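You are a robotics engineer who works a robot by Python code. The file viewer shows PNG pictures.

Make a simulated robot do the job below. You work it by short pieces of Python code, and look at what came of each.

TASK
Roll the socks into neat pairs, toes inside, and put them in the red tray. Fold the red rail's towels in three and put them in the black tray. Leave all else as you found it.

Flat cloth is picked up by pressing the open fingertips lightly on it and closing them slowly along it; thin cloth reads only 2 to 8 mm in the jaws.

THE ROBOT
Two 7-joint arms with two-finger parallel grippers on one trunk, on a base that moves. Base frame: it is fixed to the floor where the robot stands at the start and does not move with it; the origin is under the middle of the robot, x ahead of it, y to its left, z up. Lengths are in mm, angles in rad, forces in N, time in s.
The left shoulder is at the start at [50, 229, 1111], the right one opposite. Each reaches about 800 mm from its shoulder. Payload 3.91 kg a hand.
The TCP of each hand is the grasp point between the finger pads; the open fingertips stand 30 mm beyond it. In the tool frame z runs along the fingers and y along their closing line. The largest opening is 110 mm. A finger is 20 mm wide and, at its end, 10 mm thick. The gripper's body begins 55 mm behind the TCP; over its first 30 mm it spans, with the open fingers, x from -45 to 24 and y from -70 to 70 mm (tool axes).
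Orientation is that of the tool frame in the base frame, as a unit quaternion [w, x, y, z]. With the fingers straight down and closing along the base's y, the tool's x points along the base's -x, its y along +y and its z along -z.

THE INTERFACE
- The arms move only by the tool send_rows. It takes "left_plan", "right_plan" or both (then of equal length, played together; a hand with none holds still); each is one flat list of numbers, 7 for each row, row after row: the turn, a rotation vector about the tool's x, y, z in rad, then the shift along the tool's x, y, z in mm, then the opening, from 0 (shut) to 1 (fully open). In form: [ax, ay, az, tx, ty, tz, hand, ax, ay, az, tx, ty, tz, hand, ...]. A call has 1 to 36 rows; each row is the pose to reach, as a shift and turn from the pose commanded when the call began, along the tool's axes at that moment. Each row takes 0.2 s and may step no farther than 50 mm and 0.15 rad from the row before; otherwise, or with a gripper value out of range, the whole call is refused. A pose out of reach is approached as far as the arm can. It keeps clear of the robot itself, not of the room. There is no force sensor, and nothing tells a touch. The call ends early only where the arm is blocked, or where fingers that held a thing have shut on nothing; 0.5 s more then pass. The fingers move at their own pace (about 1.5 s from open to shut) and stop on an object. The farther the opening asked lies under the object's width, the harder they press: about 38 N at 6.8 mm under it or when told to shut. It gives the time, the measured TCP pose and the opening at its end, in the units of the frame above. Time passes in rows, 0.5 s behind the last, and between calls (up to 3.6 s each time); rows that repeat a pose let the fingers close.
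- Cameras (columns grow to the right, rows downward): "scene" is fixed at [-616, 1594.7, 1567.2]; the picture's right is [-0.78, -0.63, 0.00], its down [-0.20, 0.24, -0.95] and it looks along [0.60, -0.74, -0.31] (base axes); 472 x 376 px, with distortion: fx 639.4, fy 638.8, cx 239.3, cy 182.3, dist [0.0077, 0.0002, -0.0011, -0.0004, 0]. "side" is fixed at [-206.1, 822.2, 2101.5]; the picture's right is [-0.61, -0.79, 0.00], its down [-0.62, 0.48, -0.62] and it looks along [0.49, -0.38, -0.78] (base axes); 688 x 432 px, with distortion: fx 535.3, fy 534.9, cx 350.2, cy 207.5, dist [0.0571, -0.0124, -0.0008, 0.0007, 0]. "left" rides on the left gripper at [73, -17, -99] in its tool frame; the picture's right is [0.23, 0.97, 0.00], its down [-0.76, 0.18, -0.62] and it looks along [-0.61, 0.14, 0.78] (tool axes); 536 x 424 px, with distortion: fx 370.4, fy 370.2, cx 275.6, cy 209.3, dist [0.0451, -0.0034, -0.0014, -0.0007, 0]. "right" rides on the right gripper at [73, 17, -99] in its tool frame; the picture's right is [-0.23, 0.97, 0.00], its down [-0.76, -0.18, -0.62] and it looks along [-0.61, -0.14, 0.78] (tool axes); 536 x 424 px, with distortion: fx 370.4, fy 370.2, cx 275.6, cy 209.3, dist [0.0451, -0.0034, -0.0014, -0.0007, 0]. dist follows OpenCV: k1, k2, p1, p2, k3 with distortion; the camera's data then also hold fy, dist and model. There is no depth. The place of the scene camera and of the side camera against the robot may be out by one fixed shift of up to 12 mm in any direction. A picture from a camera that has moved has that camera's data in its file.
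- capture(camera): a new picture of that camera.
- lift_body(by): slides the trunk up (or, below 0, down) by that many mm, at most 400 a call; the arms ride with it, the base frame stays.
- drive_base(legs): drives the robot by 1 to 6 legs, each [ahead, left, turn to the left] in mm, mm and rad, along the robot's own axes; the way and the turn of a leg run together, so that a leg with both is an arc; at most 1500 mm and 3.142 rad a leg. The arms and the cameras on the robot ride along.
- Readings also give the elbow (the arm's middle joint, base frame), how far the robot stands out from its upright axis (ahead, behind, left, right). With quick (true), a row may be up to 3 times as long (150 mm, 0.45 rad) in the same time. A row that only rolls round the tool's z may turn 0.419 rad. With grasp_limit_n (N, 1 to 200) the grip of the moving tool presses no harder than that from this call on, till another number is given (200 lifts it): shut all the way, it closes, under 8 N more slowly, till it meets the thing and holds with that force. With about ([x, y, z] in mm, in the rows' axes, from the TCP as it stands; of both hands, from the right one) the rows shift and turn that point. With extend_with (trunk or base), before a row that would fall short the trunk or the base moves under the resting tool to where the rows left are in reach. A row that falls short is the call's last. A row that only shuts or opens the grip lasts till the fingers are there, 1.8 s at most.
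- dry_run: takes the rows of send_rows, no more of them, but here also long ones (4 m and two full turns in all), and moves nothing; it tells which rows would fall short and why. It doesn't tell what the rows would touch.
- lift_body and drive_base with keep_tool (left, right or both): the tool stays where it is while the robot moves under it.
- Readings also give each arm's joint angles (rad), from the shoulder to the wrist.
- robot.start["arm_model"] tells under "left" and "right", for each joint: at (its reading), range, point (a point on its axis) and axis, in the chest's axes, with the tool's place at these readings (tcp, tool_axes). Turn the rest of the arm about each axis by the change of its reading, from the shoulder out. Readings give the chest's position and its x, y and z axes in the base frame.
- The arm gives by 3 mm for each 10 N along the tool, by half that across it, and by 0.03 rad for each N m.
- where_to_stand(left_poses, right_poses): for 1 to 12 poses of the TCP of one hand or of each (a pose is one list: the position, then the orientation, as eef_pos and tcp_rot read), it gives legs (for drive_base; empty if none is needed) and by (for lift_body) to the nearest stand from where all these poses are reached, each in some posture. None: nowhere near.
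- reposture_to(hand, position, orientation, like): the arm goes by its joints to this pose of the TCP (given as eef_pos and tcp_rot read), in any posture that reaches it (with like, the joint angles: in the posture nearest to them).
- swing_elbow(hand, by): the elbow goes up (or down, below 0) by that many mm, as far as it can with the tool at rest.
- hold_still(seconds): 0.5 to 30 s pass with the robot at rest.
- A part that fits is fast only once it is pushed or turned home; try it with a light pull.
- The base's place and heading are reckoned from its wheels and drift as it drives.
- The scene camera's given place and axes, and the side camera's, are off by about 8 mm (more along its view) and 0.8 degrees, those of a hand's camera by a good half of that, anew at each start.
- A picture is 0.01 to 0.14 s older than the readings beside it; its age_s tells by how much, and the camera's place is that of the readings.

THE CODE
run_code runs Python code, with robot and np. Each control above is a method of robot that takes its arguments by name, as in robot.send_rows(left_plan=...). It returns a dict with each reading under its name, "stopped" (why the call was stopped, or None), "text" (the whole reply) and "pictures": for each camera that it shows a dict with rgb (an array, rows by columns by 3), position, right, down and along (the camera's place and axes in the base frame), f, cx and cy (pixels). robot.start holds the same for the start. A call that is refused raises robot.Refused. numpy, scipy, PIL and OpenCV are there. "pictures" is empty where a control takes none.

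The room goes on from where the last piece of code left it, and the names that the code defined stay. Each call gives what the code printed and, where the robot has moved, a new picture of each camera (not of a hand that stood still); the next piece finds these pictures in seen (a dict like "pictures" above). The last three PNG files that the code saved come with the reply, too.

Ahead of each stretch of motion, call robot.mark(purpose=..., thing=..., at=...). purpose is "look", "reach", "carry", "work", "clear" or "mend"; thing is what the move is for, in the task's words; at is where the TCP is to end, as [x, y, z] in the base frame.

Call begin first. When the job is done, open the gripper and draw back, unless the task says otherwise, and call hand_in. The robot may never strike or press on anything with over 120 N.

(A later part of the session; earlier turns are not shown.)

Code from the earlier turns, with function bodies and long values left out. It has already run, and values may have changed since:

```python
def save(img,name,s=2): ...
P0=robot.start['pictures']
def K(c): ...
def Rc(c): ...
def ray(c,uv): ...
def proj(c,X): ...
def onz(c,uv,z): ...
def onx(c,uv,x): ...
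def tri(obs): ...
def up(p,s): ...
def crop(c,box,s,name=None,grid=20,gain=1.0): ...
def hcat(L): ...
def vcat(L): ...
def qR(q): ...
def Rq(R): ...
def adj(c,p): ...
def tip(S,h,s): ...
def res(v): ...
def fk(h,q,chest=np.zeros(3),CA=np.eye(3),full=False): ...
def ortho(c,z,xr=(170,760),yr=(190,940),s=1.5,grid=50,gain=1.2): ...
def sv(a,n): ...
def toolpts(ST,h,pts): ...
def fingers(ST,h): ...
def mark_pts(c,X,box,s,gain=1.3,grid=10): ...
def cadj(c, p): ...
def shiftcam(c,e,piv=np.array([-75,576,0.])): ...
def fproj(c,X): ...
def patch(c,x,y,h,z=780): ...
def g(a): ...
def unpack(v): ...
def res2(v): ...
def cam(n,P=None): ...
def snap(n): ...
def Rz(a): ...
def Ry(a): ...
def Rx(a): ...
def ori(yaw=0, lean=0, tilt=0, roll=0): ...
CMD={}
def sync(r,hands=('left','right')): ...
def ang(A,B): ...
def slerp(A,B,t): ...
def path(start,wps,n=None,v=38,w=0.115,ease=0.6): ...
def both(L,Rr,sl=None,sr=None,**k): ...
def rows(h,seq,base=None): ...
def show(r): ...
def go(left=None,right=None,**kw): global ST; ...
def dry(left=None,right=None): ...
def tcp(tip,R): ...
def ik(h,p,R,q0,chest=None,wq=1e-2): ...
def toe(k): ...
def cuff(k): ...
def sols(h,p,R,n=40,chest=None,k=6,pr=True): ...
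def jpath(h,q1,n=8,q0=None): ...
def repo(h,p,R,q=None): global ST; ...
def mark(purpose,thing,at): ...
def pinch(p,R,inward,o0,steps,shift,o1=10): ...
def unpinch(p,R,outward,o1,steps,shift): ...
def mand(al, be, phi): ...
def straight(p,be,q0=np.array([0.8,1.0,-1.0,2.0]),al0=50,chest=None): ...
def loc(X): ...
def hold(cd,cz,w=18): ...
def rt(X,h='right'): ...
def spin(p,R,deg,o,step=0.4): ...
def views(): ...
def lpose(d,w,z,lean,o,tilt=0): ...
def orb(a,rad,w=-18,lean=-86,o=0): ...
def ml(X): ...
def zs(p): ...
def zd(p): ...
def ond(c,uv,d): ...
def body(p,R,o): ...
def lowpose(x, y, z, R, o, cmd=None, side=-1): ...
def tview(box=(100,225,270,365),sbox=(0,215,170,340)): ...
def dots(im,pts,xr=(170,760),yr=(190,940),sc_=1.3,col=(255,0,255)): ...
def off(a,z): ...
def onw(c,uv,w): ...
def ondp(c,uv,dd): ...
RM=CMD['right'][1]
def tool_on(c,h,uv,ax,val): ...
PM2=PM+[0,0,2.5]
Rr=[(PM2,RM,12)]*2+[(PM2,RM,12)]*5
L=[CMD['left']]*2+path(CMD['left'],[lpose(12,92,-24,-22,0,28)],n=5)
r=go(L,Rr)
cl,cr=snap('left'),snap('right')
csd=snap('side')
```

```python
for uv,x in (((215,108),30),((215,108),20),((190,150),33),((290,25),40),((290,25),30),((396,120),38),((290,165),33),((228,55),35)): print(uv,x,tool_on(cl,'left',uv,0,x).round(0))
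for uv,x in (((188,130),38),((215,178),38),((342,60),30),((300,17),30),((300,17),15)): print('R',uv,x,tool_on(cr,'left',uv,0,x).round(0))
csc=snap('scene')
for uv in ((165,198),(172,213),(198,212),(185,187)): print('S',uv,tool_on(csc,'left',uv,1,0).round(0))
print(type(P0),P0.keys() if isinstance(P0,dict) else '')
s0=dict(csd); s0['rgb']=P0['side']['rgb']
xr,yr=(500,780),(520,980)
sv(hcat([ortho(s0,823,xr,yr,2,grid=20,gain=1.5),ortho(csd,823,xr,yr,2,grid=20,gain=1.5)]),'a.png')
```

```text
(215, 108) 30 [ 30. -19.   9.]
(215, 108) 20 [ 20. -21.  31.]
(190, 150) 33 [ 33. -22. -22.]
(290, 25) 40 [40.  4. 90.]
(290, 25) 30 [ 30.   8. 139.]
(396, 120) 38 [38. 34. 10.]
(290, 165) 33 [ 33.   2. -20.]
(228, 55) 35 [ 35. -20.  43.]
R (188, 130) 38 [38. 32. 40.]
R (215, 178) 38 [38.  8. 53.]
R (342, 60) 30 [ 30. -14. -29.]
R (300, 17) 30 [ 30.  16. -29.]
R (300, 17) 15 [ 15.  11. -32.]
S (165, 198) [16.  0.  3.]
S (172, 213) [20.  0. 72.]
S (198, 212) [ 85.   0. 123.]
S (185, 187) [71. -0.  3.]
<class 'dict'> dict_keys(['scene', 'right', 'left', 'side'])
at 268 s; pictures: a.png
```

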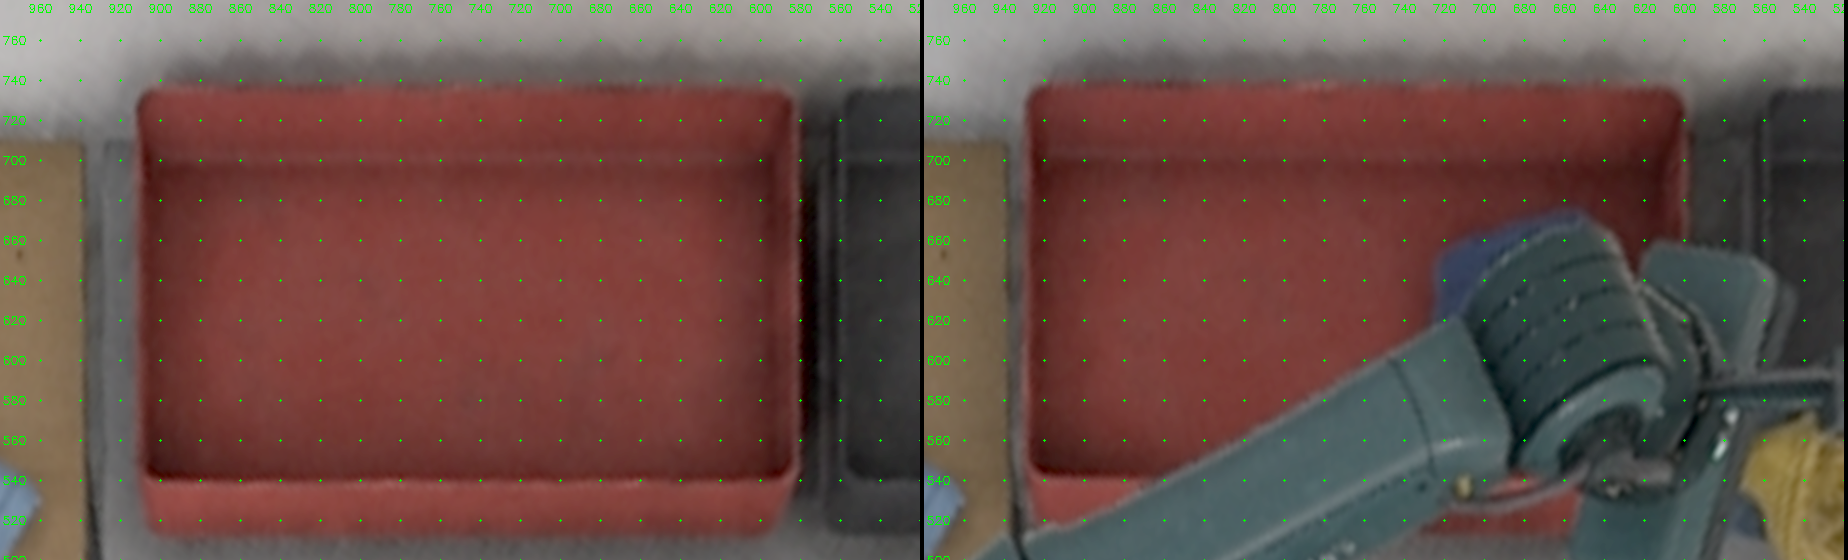

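```python
RY=ori(180,-18,-32); Y=772
car=[(np.array([470,700,1010.]),ori(100,-18,12),0),(np.array([530,755,935.]),ori(155,-17,-14),0),lowpose(600,Y-12,850,ori(177,-18,-28),17,0),lowpose(618,Y-10,815,RY,17,0),lowpose(622,Y-6,794,RY,17,0)]
Lc=path(CMD['left'],car,w=0.112,v=30); print(len(Lc))
rel=[lowpose(622,Y-4,794,RY,28),lowpose(622,Y+3,794,RY,40),lowpose(622,Y+14,795,RY,50),lowpose(622,Y+27,797,RY,58),lowpose(621,Y+39,802,RY,64),lowpose(618,Y+48,815,RY,68),lowpose(610,Y+52,845,ori(178,-18,-30),70),lowpose(596,Y+52,880,ori(174,-17,-27),70)]
r=dry(Lc+rel)
for a,o_ in [(Lc[-6],17),(Lc[-4],17),(Lc[-2],17),(Lc[-1],17)]+[(x,x[2]) for x in rel]:
    B,F=body(a[0],a[1],o_); k=np.argsort(B[:,2])[:2]
    print(a[0].round(),'body',B[k[0]].round(),B[k[1]].round(),'upper finger',F[[2,3,6,7]].mean(0).round(),'low',F[np.argmin(F[:,2])].round())
```

```text
21
every row is in reach
[563. 762. 911.] body [530. 857. 920.] [596. 842. 943.] upper finger [565. 738. 890.] low [566. 768. 875.]
[592. 767. 885.] body [547. 857. 885.] [615. 854. 907.] upper finger [597. 741. 866.] low [594. 769. 848.]
[610. 771. 848.] body [562. 860. 843.] [629. 860. 865.] upper finger [615. 744. 831.] low [611. 771. 812.]
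[613. 775. 831.] body [565. 863. 825.] [633. 863. 847.] upper finger [618. 747. 813.] low [614. 774. 794.]
[612. 772. 833.] body [564. 861. 828.] [632. 861. 850.] upper finger [617. 740. 819.] low [614. 776. 794.]
[611. 774. 836.] body [563. 862. 831.] [631. 862. 853.] upper finger [615. 737. 825.] low [614. 783. 794.]
[610. 781. 840.] body [562. 869. 834.] [630. 869. 856.] upper finger [613. 739. 831.] low [614. 794. 795.]
[609. 790. 844.] body [562. 879. 838.] [629. 879. 860.] upper finger [612. 746. 837.] low [614. 807. 797.]
[608. 800. 850.] body [560. 888. 845.] [628. 888. 867.] upper finger [610. 752. 845.] low [613. 819. 802.]
[605. 807. 864.] body [557. 896. 859.] [624. 896. 881.] upper finger [606. 758. 860.] low [610. 828. 815.]
[596. 809. 894.] body [551. 899. 892.] [618. 897. 914.] upper finger [596. 759. 889.] low [602. 833. 845.]
[582. 808. 928.] body [541. 900. 931.] [609. 893. 952.] upper finger [579. 759. 920.] low [589. 834. 880.]
at 268 s; pictures: scene, side
```

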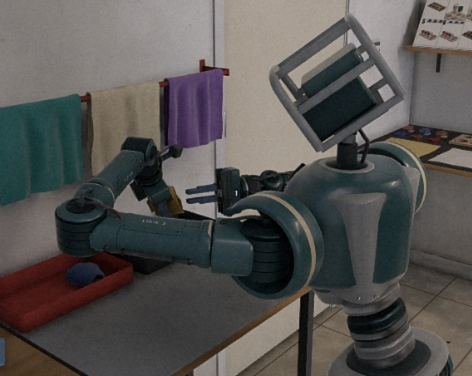

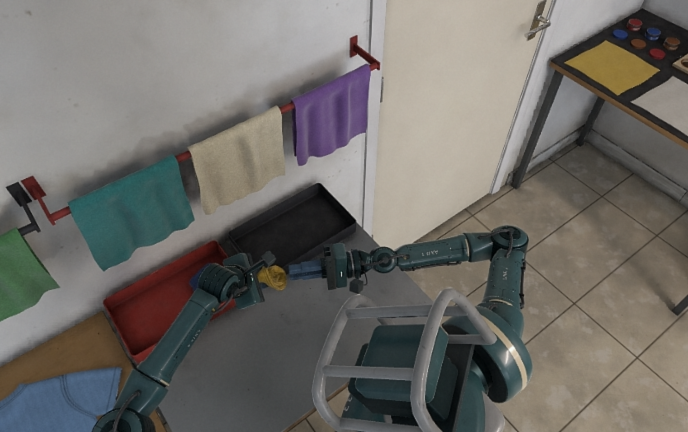

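```python
Y=784
car=[(np.array([470,700,1010.]),ori(100,-18,12),0),(np.array([530,760,935.]),ori(155,-17,-14),0),lowpose(600,Y-10,850,ori(177,-18,-28),17,0),lowpose(618,Y-8,815,RY,17,0),lowpose(622,Y-6,795,RY,17,0)]
Lc=path(CMD['left'],car,w=0.112,v=30)
mark('carry','yellow roll',Lc[-1][0])
r=go(Lc)
cl=snap('left'); cr=snap('right')
sv(hcat([crop(cl,(60,0,480,330),2.2,gain=1.6,grid=0),crop(cr,(60,0,260,290),3.2,gain=1.7,grid=0)]),'a.png'); sv(hcat([crop(snap('scene'),(0,215,170,340),6,gain=1.8,grid=0),crop(snap('side'),(100,225,270,365),5,gain=1.7,grid=0)]),'b.png')
```

```text
left [612.3 786.5 831.6] err [-0.45 -0.19 -0.01] 0.004 grip 17.1 q [1.328, 0.325, -1.393, 0.391, -1.152, 1.122, -0.218] elb [267.2, 884.9, 1040.9]
right [ 380.   520.  1032.4] err [ 0.   0.  -0.1] 0.004 grip 11.5 q [1.145, 1.019, -1.351, 2.142, -0.869, -0.007, -2.395] elb [139.0, 92.7, 1040.0]
t 272.3 chest [-75.9, 576.2, 1109.8] stopped: None
at 273 s; pictures: scene, left, side, a.png, b.png
```

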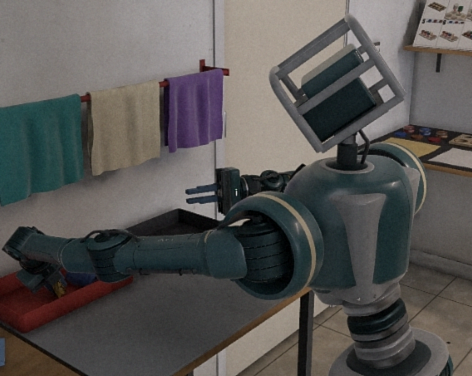

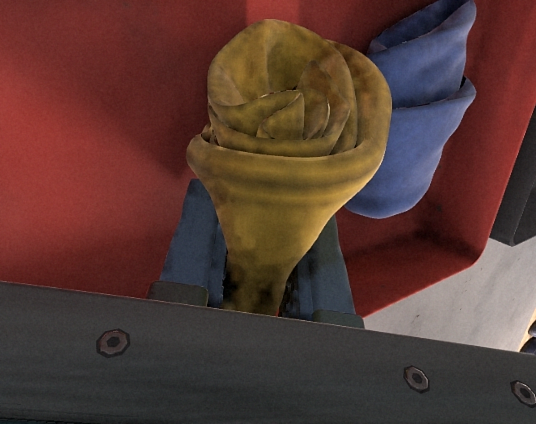

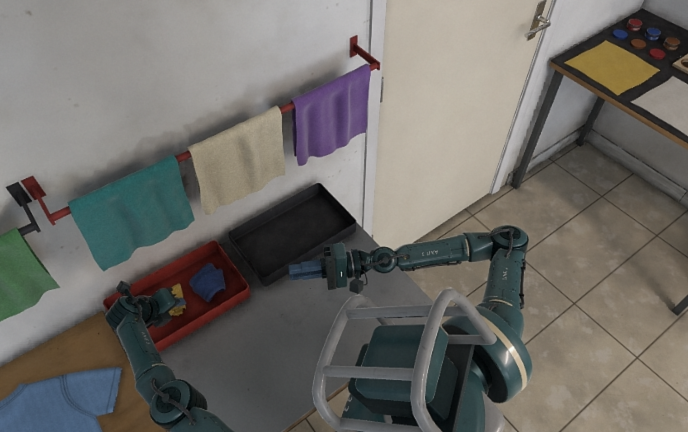

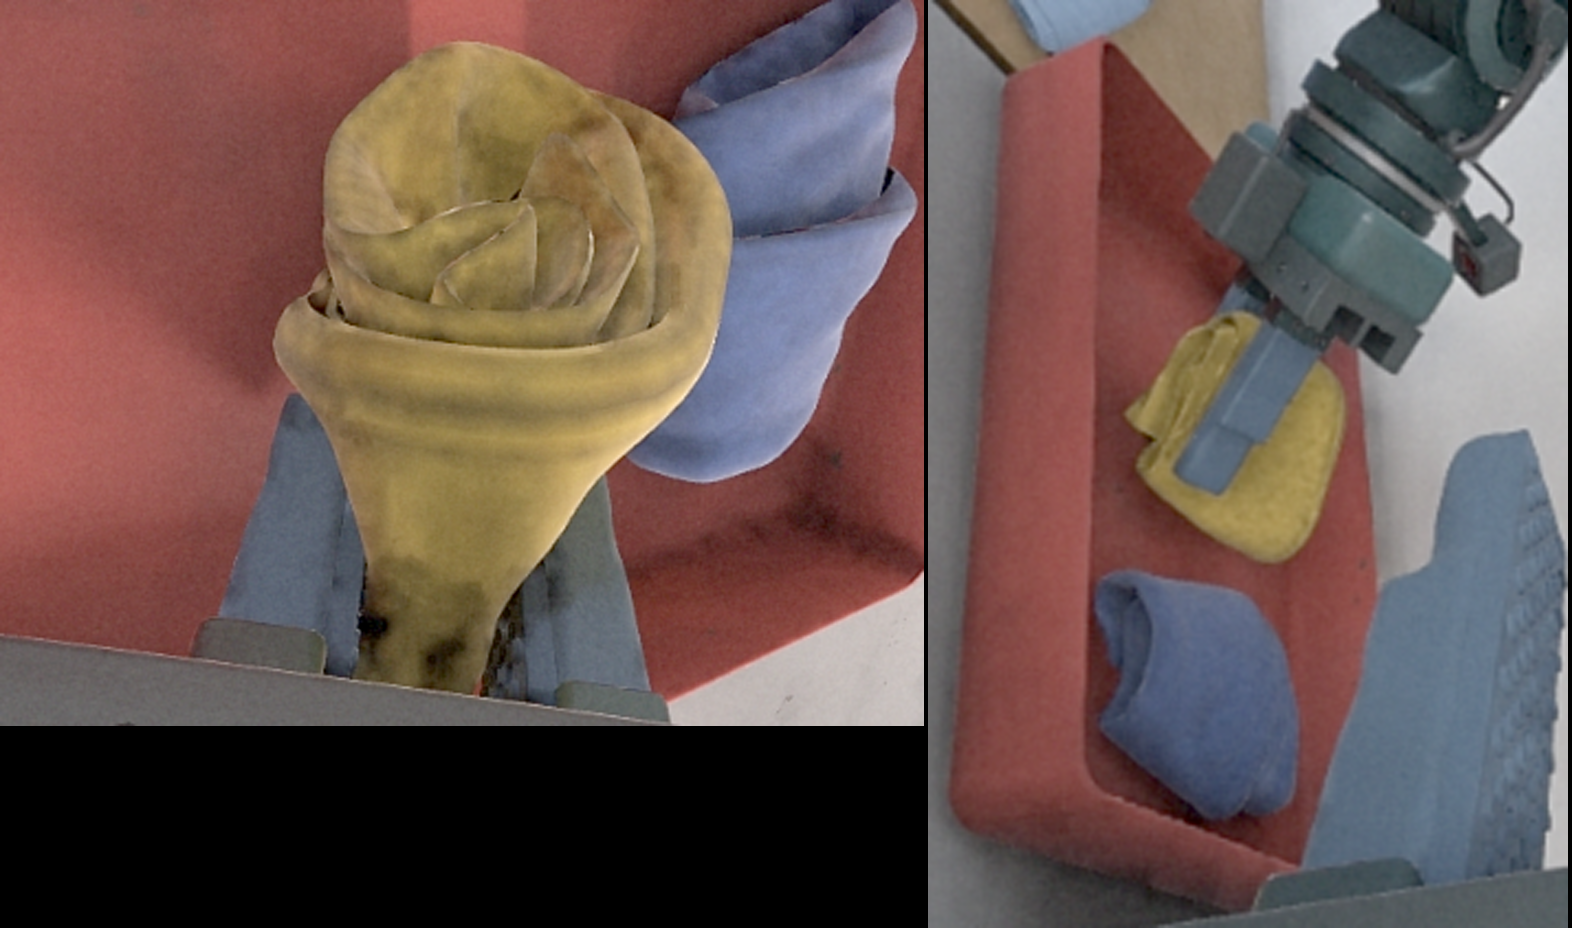

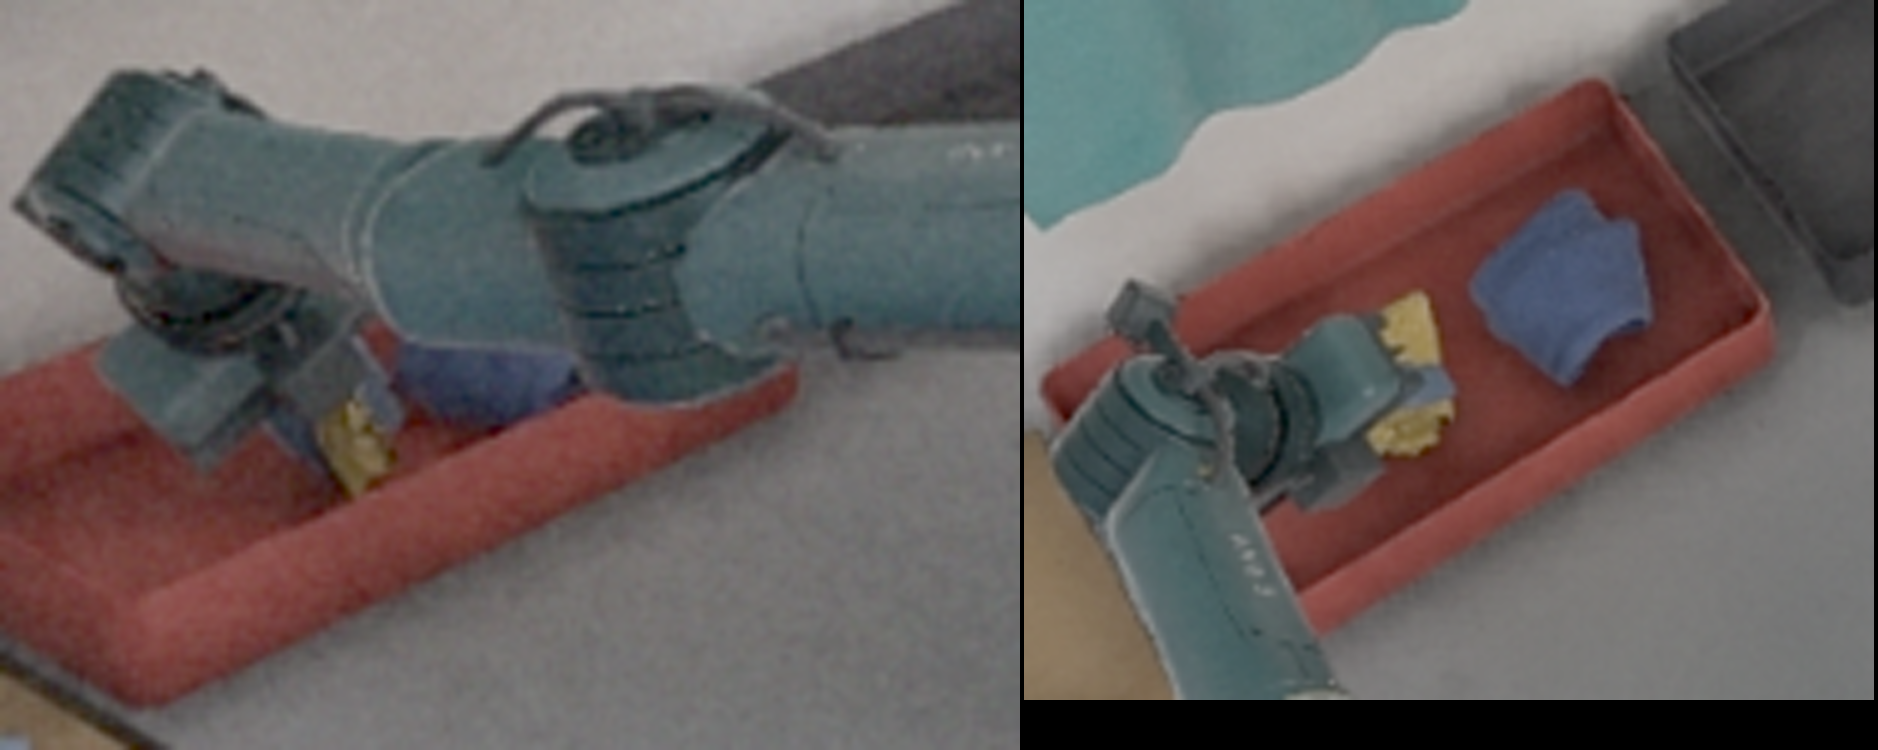

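```python
def RYt(t): return ori(180,-18,t)
rel=[lowpose(622,774,795,RYt(-37),17,0),lowpose(622,772,794,RYt(-42),17,0),lowpose(622,772,793,RYt(-45),19,22),lowpose(622,775,793,RYt(-45),32),lowpose(622,783,793,RYt(-45),43),lowpose(622,794,794,RYt(-44),52),lowpose(622,806,796,RYt(-42),58),lowpose(621,818,801,RYt(-39),62),lowpose(618,828,813,RYt(-36),66),lowpose(610,834,842,ori(178,-18,-32),68),lowpose(596,836,878,ori(174,-17,-27),70)]
r=dry(rel)
for a in rel:
    o_=max(17,a[2]); B,F=body(a[0],a[1],o_); k=np.argsort(B[:,2])[:1]
    E=np.array([a[0]+a[1]@[x,-70,z] for x in(-30,24) for z in np.linspace(-55,-115,20)]); d=np.hypot(E[:,1]-920,E[:,2]-823).min()
    print(a[0].round(),'body',B[k[0]].round(),'rim gap',round(d),'upper finger',F[[2,3,6,7]].mean(0).round(),'low',F[np.argmin(F[:,2])].round())
```

```text
left hand would fall short: row 2, 3, 4, 5, 6, 7 (row 2: the arm is stretched; short by 3.0 mm and 0.087 rad; another posture of the arm reaches the last pose; with extend_with the robot looks for a place from which the rows are in reach)
[613. 785. 831.] body [568. 874. 819.] rim gap 36 upper finger [618. 756. 816.] low [614. 782. 795.]
[613. 786. 830.] body [570. 875. 810.] rim gap 28 upper finger [617. 756. 817.] low [615. 779. 794.]
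[613. 786. 829.] body [572. 875. 805.] rim gap 22 upper finger [616. 754. 820.] low [615. 780. 792.]
[612. 785. 834.] body [571. 873. 809.] rim gap 26 upper finger [614. 749. 828.] low [615. 782. 793.]
[611. 789. 837.] body [569. 877. 813.] rim gap 26 upper finger [612. 749. 835.] low [615. 790. 793.]
[610. 796. 841.] body [568. 885. 818.] rim gap 25 upper finger [610. 753. 841.] low [615. 801. 794.]
[609. 805. 845.] body [566. 893. 825.] rim gap 24 upper finger [609. 759. 846.] low [615. 813. 796.]
[608. 813. 851.] body [563. 902. 835.] rim gap 25 upper finger [608. 766. 850.] low [613. 826. 801.]
[605. 819. 863.] body [559. 908. 852.] rim gap 36 upper finger [605. 771. 861.] low [610. 836. 813.]
[596. 822. 891.] body [552. 912. 886.] rim gap 69 upper finger [596. 773. 887.] low [602. 843. 842.]
[582. 820. 926.] body [541. 912. 929.] rim gap 111 upper finger [579. 771. 918.] low [589. 846. 878.]
at 273 s; pictures: scene, side
```

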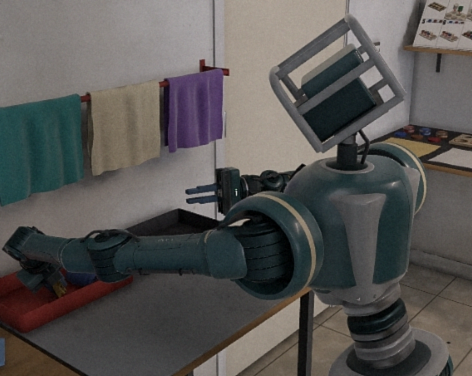

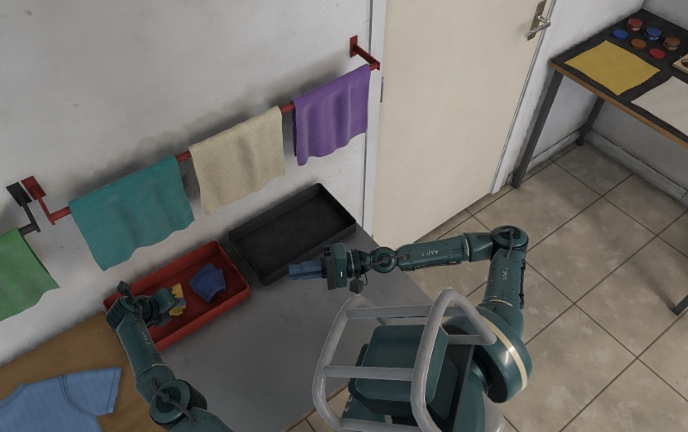

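```python
def RYt(t,y=187): return ori(y,-19,t)
rel=[lowpose(622,774,795,RYt(-37,183),17,0),lowpose(622,772,794,RYt(-41,186),17,0),lowpose(622,772,793,RYt(-44),19,22),lowpose(622,775,793,RYt(-44),32),lowpose(622,783,793,RYt(-44),43),lowpose(622,794,794,RYt(-43),52),lowpose(622,806,796,RYt(-41),58),lowpose(621,818,801,RYt(-38,186),62),lowpose(618,828,813,RYt(-35,184),66),lowpose(610,834,842,ori(180,-18,-32),68),lowpose(596,836,878,ori(174,-17,-27),70)]
r=dry(rel)
for a in rel:
    o_=max(17,a[2]); B,F=body(a[0],a[1],o_); k=np.argsort(B[:,2])[:1]
    E=np.array([a[0]+a[1]@[x,-70,z] for x in(-30,24) for z in np.linspace(-55,-115,20)]); d=np.hypot(E[:,1]-920,E[:,2]-823).min()
    E2=np.array([a[0]+a[1]@[x,y,z] for x,y in((-28,-70),(-50,-25),(-50,0)) for z in np.linspace(-55,-115,20)]); d2=np.hypot(E2[:,0]-547,np.maximum(E2[:,2]-823,0)).min()
    print(a[0].round(),'body',B[k[0]].round(),'rim gap',round(d),round(d2),'low',F[np.argmin(F[:,2])].round())
```

```text
every row is in reach
[612. 785. 831.] body [562. 871. 818.] rim gap 38 20 low [614. 782. 795.]
[611. 784. 830.] body [559. 868. 811.] rim gap 33 15 low [614. 779. 794.]
[611. 785. 829.] body [559. 868. 806.] rim gap 28 12 low [614. 779. 792.]
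[610. 783. 834.] body [558. 866. 810.] rim gap 32 16 low [614. 781. 793.]
[610. 787. 837.] body [558. 870. 813.] rim gap 32 19 low [614. 789. 793.]
[609. 794. 841.] body [557. 877. 819.] rim gap 31 24 low [614. 800. 794.]
[609. 802. 845.] body [555. 885. 825.] rim gap 30 27 low [614. 813. 796.]
[608. 811. 850.] body [554. 895. 835.] rim gap 30 31 low [613. 825. 801.]
[605. 817. 863.] body [552. 903. 852.] rim gap 38 42 low [610. 836. 813.]
[597. 821. 891.] body [549. 910. 886.] rim gap 69 72 low [602. 842. 842.]
[582. 820. 926.] body [541. 912. 929.] rim gap 111 112 low [589. 846. 878.]
at 273 s; pictures: scene, side
```

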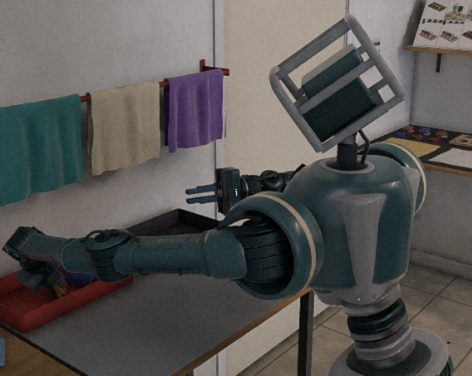

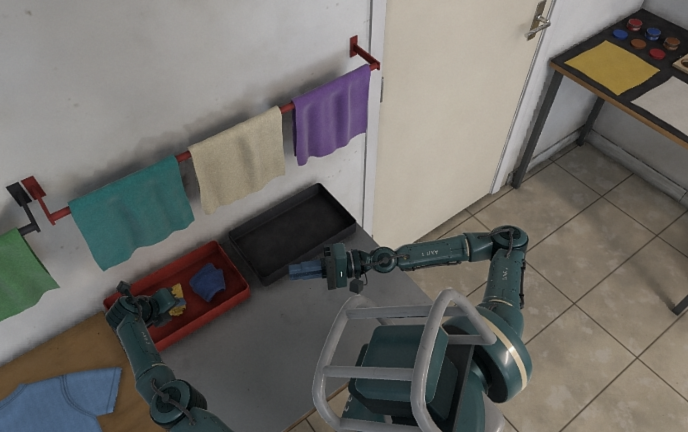

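```python
rel[0]=rel[0][:2]+(14,); rel[1]=rel[1][:2]+(14,)
mark('clear','yellow roll',rel[-1][0])
r=go(rel[:8],grasp_limit_n=200)
cl=snap('left'); cr=snap('right')
sv(hcat([crop(cl,(60,0,536,330),2.2,gain=1.6,grid=0),crop(cr,(60,0,260,290),3.2,gain=1.7,grid=0)]),'a.png'); sv(hcat([crop(snap('scene'),(0,215,170,340),6,gain=1.8,grid=0),crop(snap('side'),(100,225,270,365),5,gain=1.7,grid=0)]),'b.png')
```

```text
left [607.4 811.2 850.5] err [-0.39  0.58  0.03] 0.004 grip 61.6 q [1.302, 0.482, -1.34, 0.59, -1.11, 1.073, -0.134] elb [249.2, 931.0, 1039.1]
right [ 380.   520.1 1032.3] err [ 0.   0.1 -0.2] 0.004 grip 11.5 q [1.143, 1.019, -1.351, 2.142, -0.869, -0.007, -2.395] elb [138.9, 93.0, 1038.9]
t 275.5 chest [-75.8, 576.2, 1109.7] stopped: None
at 276 s; pictures: scene, left, side, a.png, b.png
```

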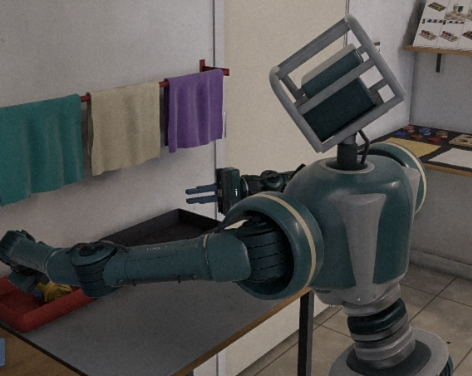

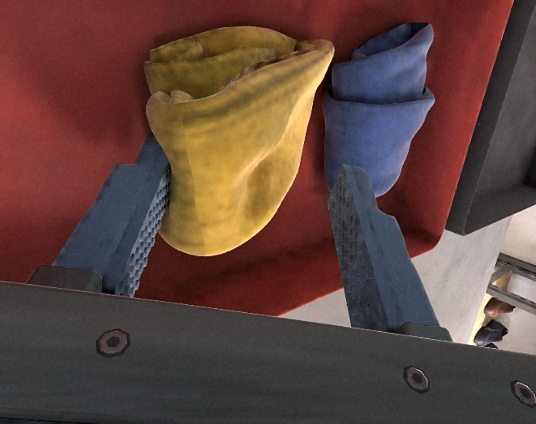

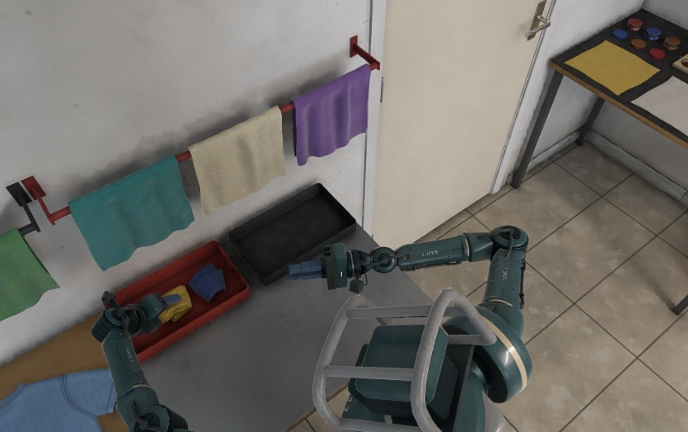

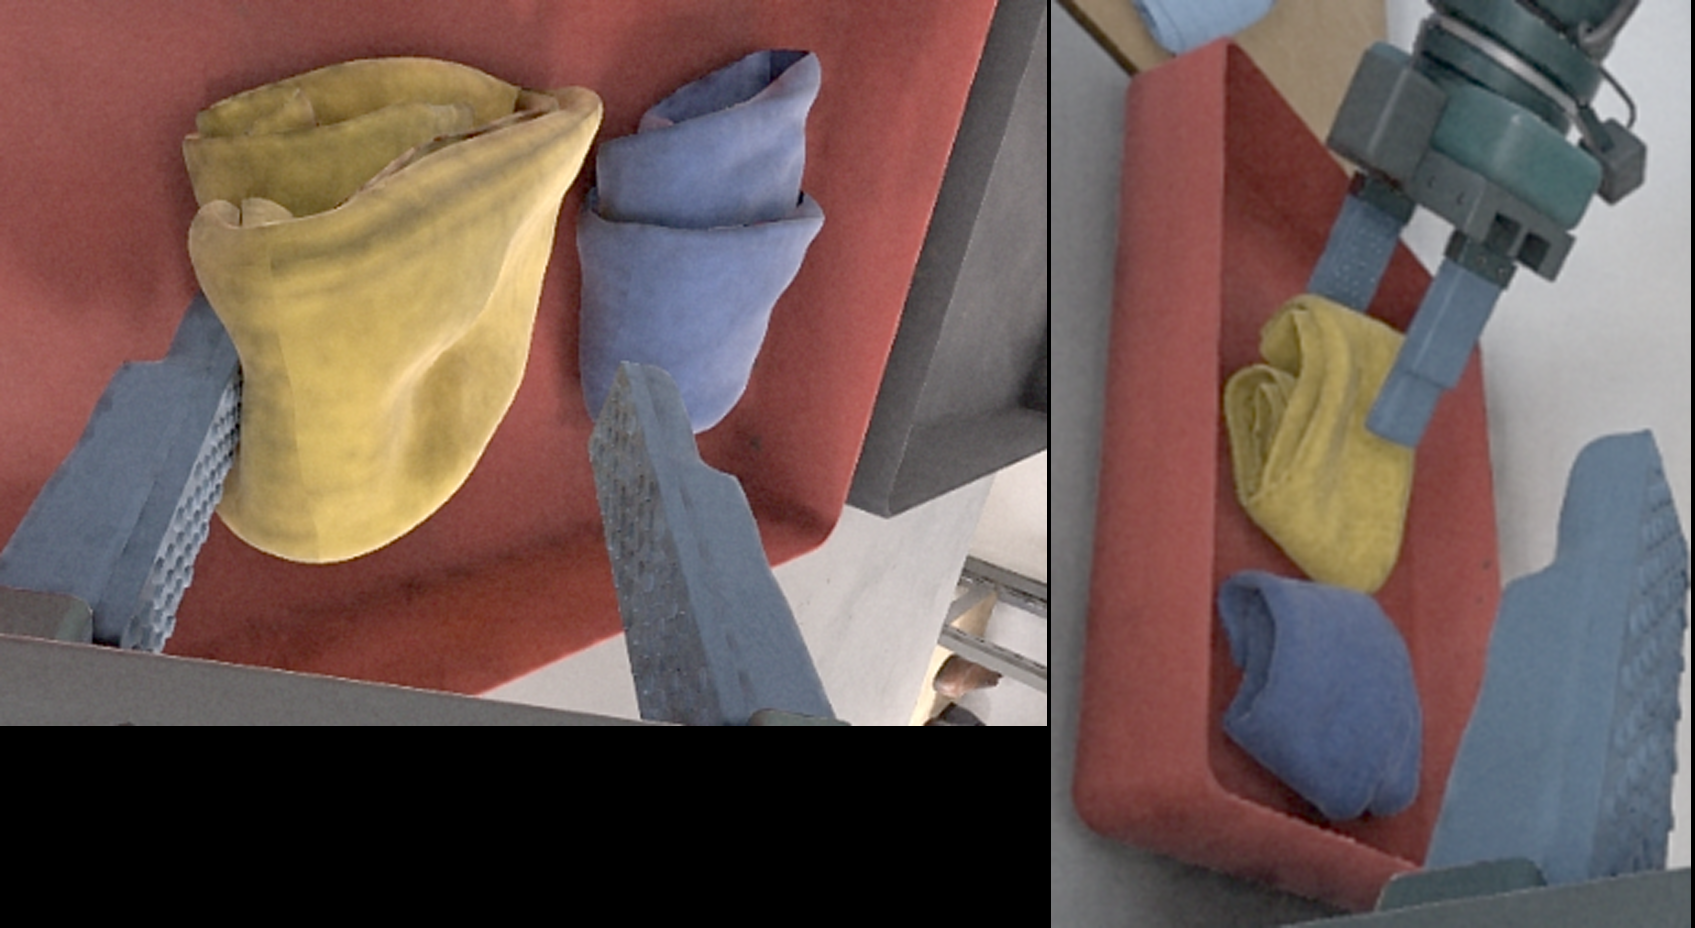

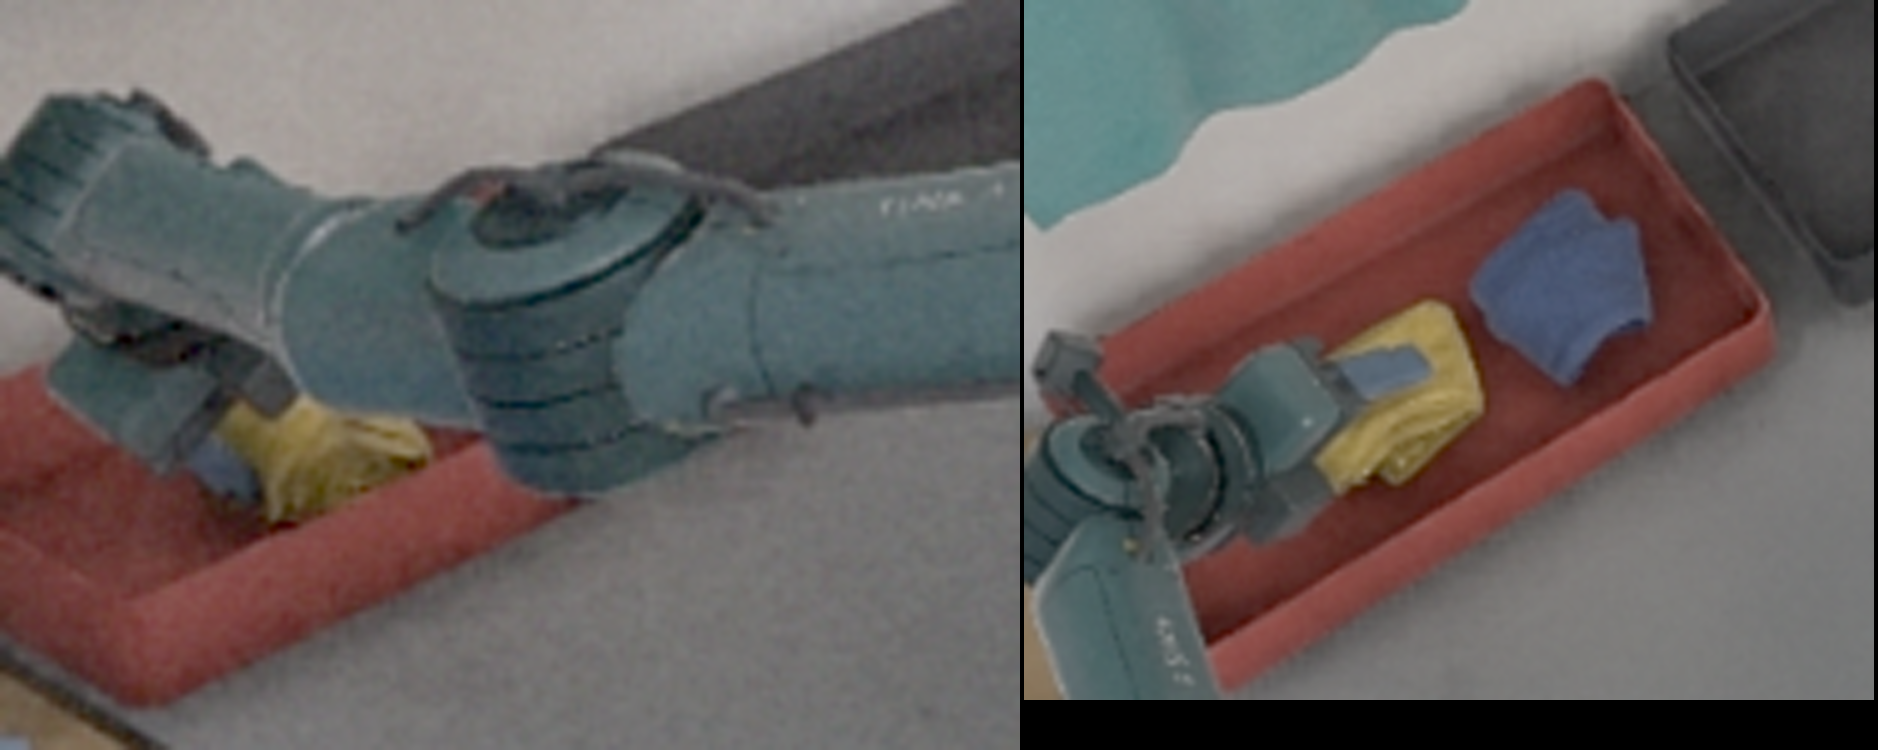

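```python
csd=snap('side'); csc=snap('scene')
sv(hcat([crop(cr,(105,75,195,195),8,gain=1.9,grid=10),crop(csd,(145,275,205,335),12,gain=1.8,grid=10)]),'a.png')
sv(hcat([crop(cl,(130,10,350,270),3.5,gain=1.7),crop(csc,(20,268,85,312),14,gain=2,grid=10)]),'b.png')
B,F=body(CMD['left'][0],CMD['left'][1],61.6); print(F.round()); print([proj(cr,f).round() for f in F]); print(cr['position'])
```

```text
[[612. 817. 807.]
 [613. 825. 801.]
 [604. 767. 843.]
 [603. 759. 849.]
 [630. 819. 813.]
 [632. 827. 808.]
 [623. 769. 849.]
 [622. 761. 855.]]
[array([138., 116.]), array([135., 113.]), array([159., 134.]), array([163., 137.]), array([151., 121.]), array([147., 118.]), array([172., 139.]), array([176., 142.])]
[ 271.04  460.7  1062.62]
at 276 s; pictures: a.png, b.png
```

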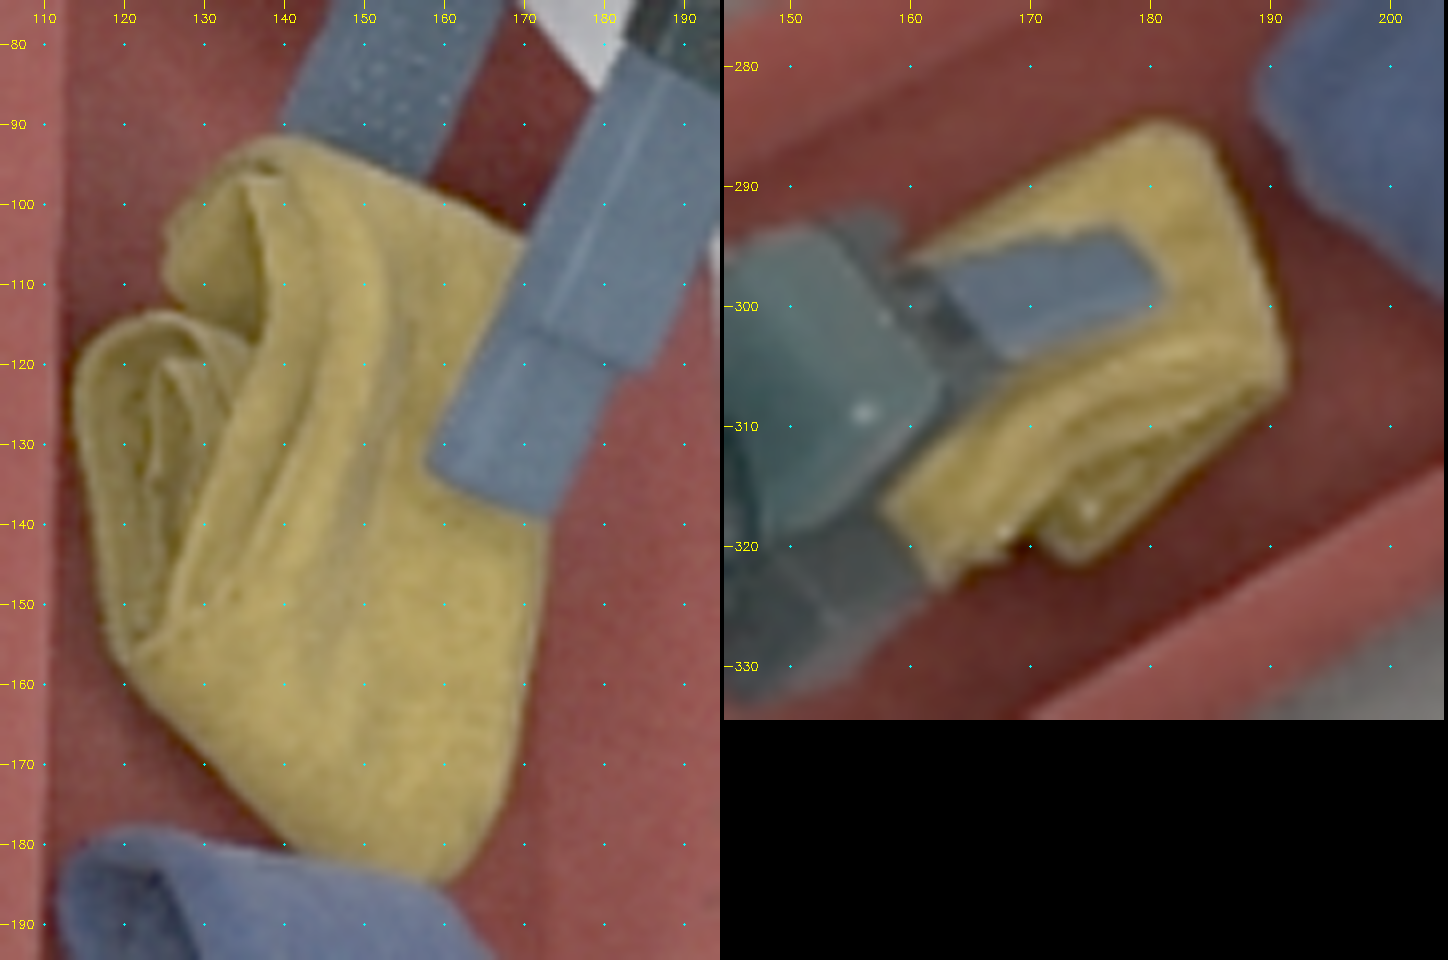

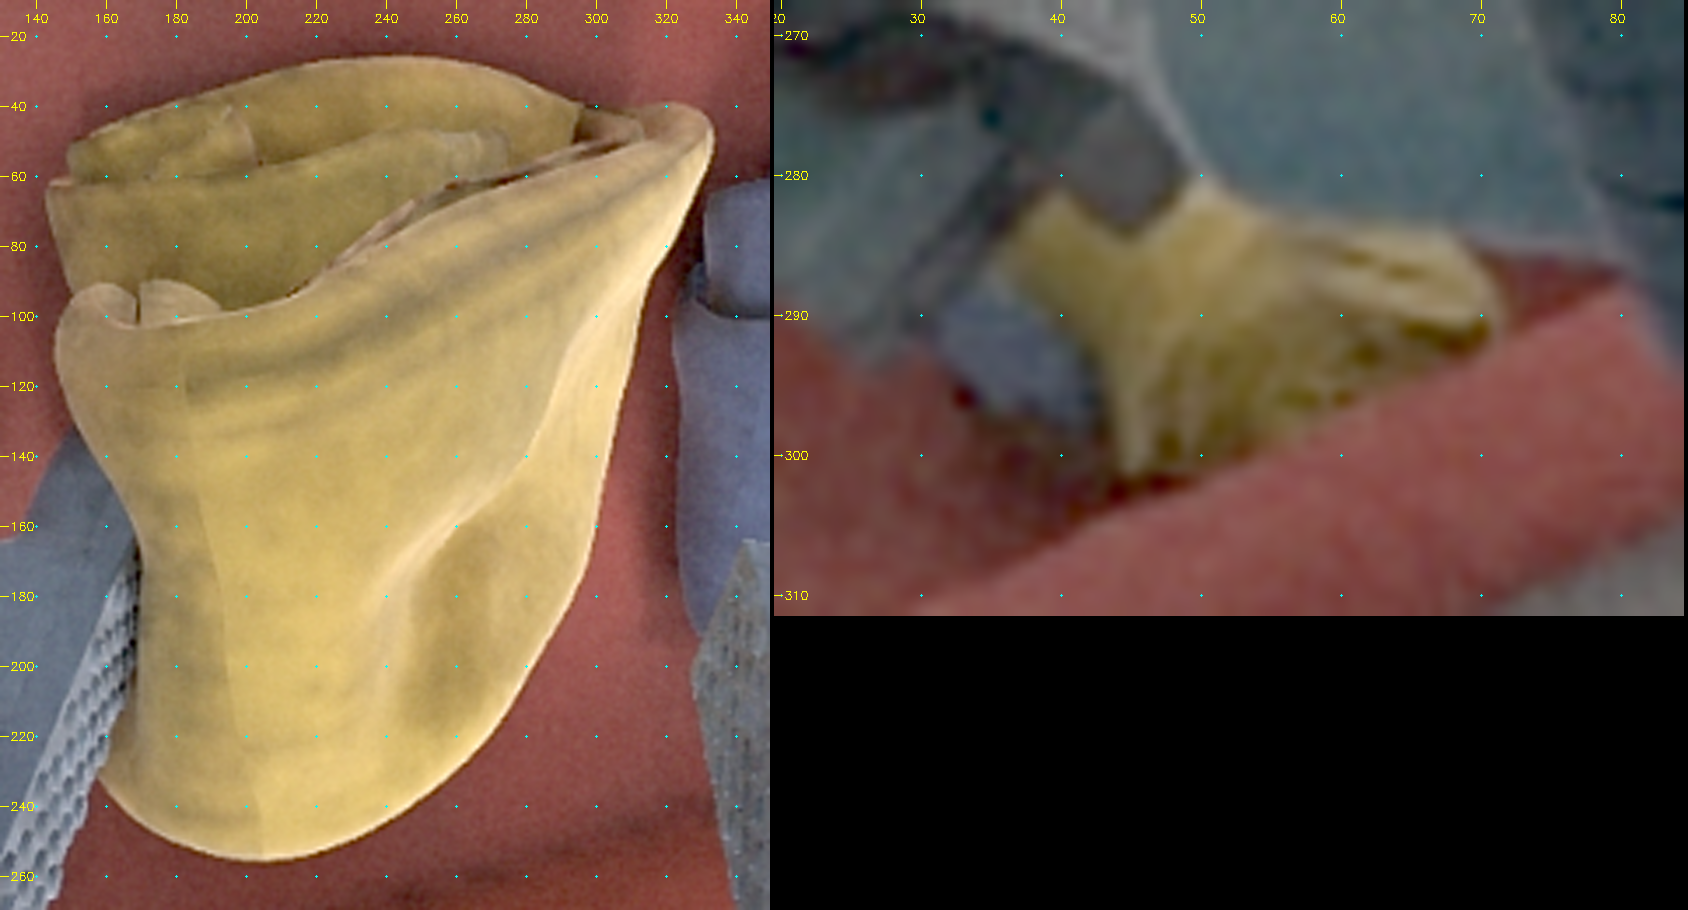

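```python
for nm,o_ in (('core +y end',[(cr,(122,114)),(csd,(173,321))]),('core bottom',[(cr,(114,124)),(csd,(175,321))]),('-y end',[(cr,(121,157)),(csd,(191,306))]),('cuff corner',[(cr,(126,105)),(csc,(44.5,301))]),('cuff corner2',[(cr,(126,105)),(csd,(166,321))]),('top of hook',[(cr,(139,92)),(csd,(159,317))]),('heel',[(cr,(157,184)),(cl,(330,45))]),('heel2',[(csd,(182,285)),(cl,(330,45))])):
    X,e=tri(o_); print(nm,X.round(),e)
print('core rear +y',[onz(cl,(145,62),z).round() for z in (785,795,805)])
print('cuff rear',[onz(cl,(148,105),z).round() for z in (810,825,835)])
print('blue edge',[onz(csd,u,800).round() for u in ((189,282),(195,292),(207,301))])
```

```text
core +y end [587. 806. 799.] [array([-1.8, -1.1]), array([-0.1, -0.9])]
core bottom [594. 802. 782.] [array([-1.5, -0.9]), array([-0.1, -0.7])]
-y end [601. 750. 790.] [array([0.3, 0.2]), array([0. , 0.2])]
cuff corner [600. 832. 794.] [array([-1.6, -0. ]), array([-0.4, -0.7])]
cuff corner2 [592. 822. 804.] [array([0.1, 0.1]), array([0. , 0.1])]
top of hook [595. 833. 826.] [array([3.1, 2. ]), array([0.2, 1.7])]
heel [667. 737. 799.] [array([2.4, 1.3]), array([-6. ,  5.1])]
heel2 [668. 740. 804.] [array([-0.1, -0.6]), array([-2.6,  2.6])]
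core rear +y [array([652., 822., 785.]), array([652., 826., 795.]), array([652., 830., 805.])]
cuff rear [array([638., 832., 810.]), array([640., 838., 825.]), array([641., 842., 835.])]
blue edge [array([666., 721., 800.]), array([627., 722., 800.]), array([583., 709., 800.])]
at 276 s; pictures: none, as the robot has not moved
```

```python
def RYt(t,y=184,l=-19): return ori(y,l,t)
tk=[lowpose(622,814,797,RYt(-33),70),lowpose(622,809,793,RYt(-27),78),lowpose(622,804,790,RYt(-22),83),lowpose(622,800,789,RYt(-19),84)]
out=[lowpose(622,805,789,RYt(-18),88),lowpose(622,815,789,RYt(-18),92),lowpose(621,829,792,RYt(-19),96),lowpose(619,842,803,RYt(-20),98),lowpose(613,848,828,RYt(-21,182),98),lowpose(600,848,862,RYt(-21,178),96)]
r=dry(tk+out)
for a in tk+out:
    B,F=body(*a); k=np.argsort(B[:,2])[:1]
    print(a[0].round(),'body',B[k[0]].round(),'upper',F[[2,6]].round().tolist(),F[3].round(),'low',F[np.argmin(F[:,2])].round())
```

```text
every row is in reach
[609. 800. 847.] body [555. 885. 839.] upper [[604.0, 754.0, 838.0], [623.0, 755.0, 845.0]] [603. 745. 843.] low [614. 822. 797.]
[609. 787. 843.] body [553. 871. 844.] upper [[606.0, 738.0, 831.0], [625.0, 740.0, 837.0]] [605. 729. 835.] low [613. 817. 793.]
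[610. 776. 838.] body [551. 857. 846.] upper [[608.0, 726.0, 823.0], [627.0, 727.0, 829.0]] [607. 717. 826.] low [613. 813. 790.]
[610. 769. 835.] body [551. 849. 847.] upper [[609.0, 719.0, 818.0], [628.0, 721.0, 824.0]] [609. 710. 821.] low [613. 809. 789.]
[611. 772. 835.] body [550. 851. 849.] upper [[610.0, 720.0, 818.0], [628.0, 722.0, 824.0]] [609. 711. 821.] low [613. 814. 789.]
[611. 780. 836.] body [550. 859. 849.] upper [[609.0, 726.0, 819.0], [628.0, 728.0, 825.0]] [609. 717. 822.] low [613. 824. 789.]
[609. 792. 840.] body [550. 873. 852.] upper [[608.0, 737.0, 825.0], [627.0, 738.0, 831.0]] [607. 728. 828.] low [612. 838. 792.]
[607. 805. 852.] body [548. 886. 863.] upper [[605.0, 749.0, 838.0], [624.0, 750.0, 844.0]] [605. 739. 841.] low [610. 851. 803.]
[599. 813. 878.] body [543. 896. 887.] upper [[595.0, 756.0, 865.0], [614.0, 756.0, 871.0]] [594. 746. 868.] low [604. 857. 828.]
[584. 814. 911.] body [534. 901. 921.] upper [[576.0, 759.0, 898.0], [595.0, 758.0, 904.0]] [575. 750. 901.] low [592. 858. 862.]
at 276 s; pictures: scene, side
```

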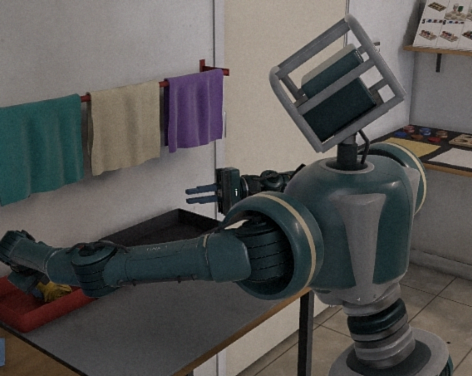

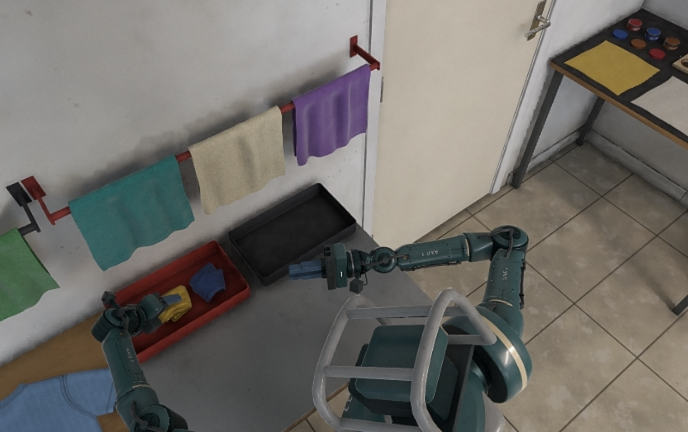

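```python
tk=[lowpose(622,817,796,RYt(-33),70),lowpose(622,815,791,RYt(-27),78),lowpose(622,813,789,RYt(-22),83),lowpose(622,811,788,RYt(-18),85)]
out=[lowpose(622,815,788,RYt(-17),87),lowpose(622,824,788,RYt(-17),92),lowpose(621,837,790,RYt(-18),98),lowpose(619,850,799,RYt(-19),102),lowpose(613,858,824,RYt(-20,182),102),lowpose(600,858,858,RYt(-20,178),100)]
mark('mend','cuffs of the yellow roll',out[-1][0])
r=go(tk+out)
cl=snap('left'); cr=snap('right'); csd=snap('side'); csc=snap('scene')
sv(hcat([crop(cl,(60,0,536,330),2.2,gain=1.6,grid=0),crop(cr,(95,60,205,270),4.5,gain=1.8,grid=0)]),'a.png'); sv(hcat([crop(csc,(0,235,140,330),7,gain=1.8,grid=0),crop(csd,(110,240,260,350),6,gain=1.7,grid=0)]),'b.png')
```

```text
left [583.8 822.  907.8] err [-0.18  0.19  0.49] 0.003 grip 99.0 q [1.51, 0.616, -1.573, 0.948, -1.321, 1.112, 0.166] elb [239.0, 968.1, 1095.0]
right [ 379.9  520.1 1032.5] err [-0.1  0.1  0. ] 0.004 grip 11.5 q [1.138, 1.018, -1.347, 2.14, -0.871, -0.005, -2.396] elb [138.9, 93.0, 1038.9]
t 278.4 chest [-75.8, 576.0, 1110.8] stopped: None
at 278 s; pictures: scene, left, side, a.png, b.png
```

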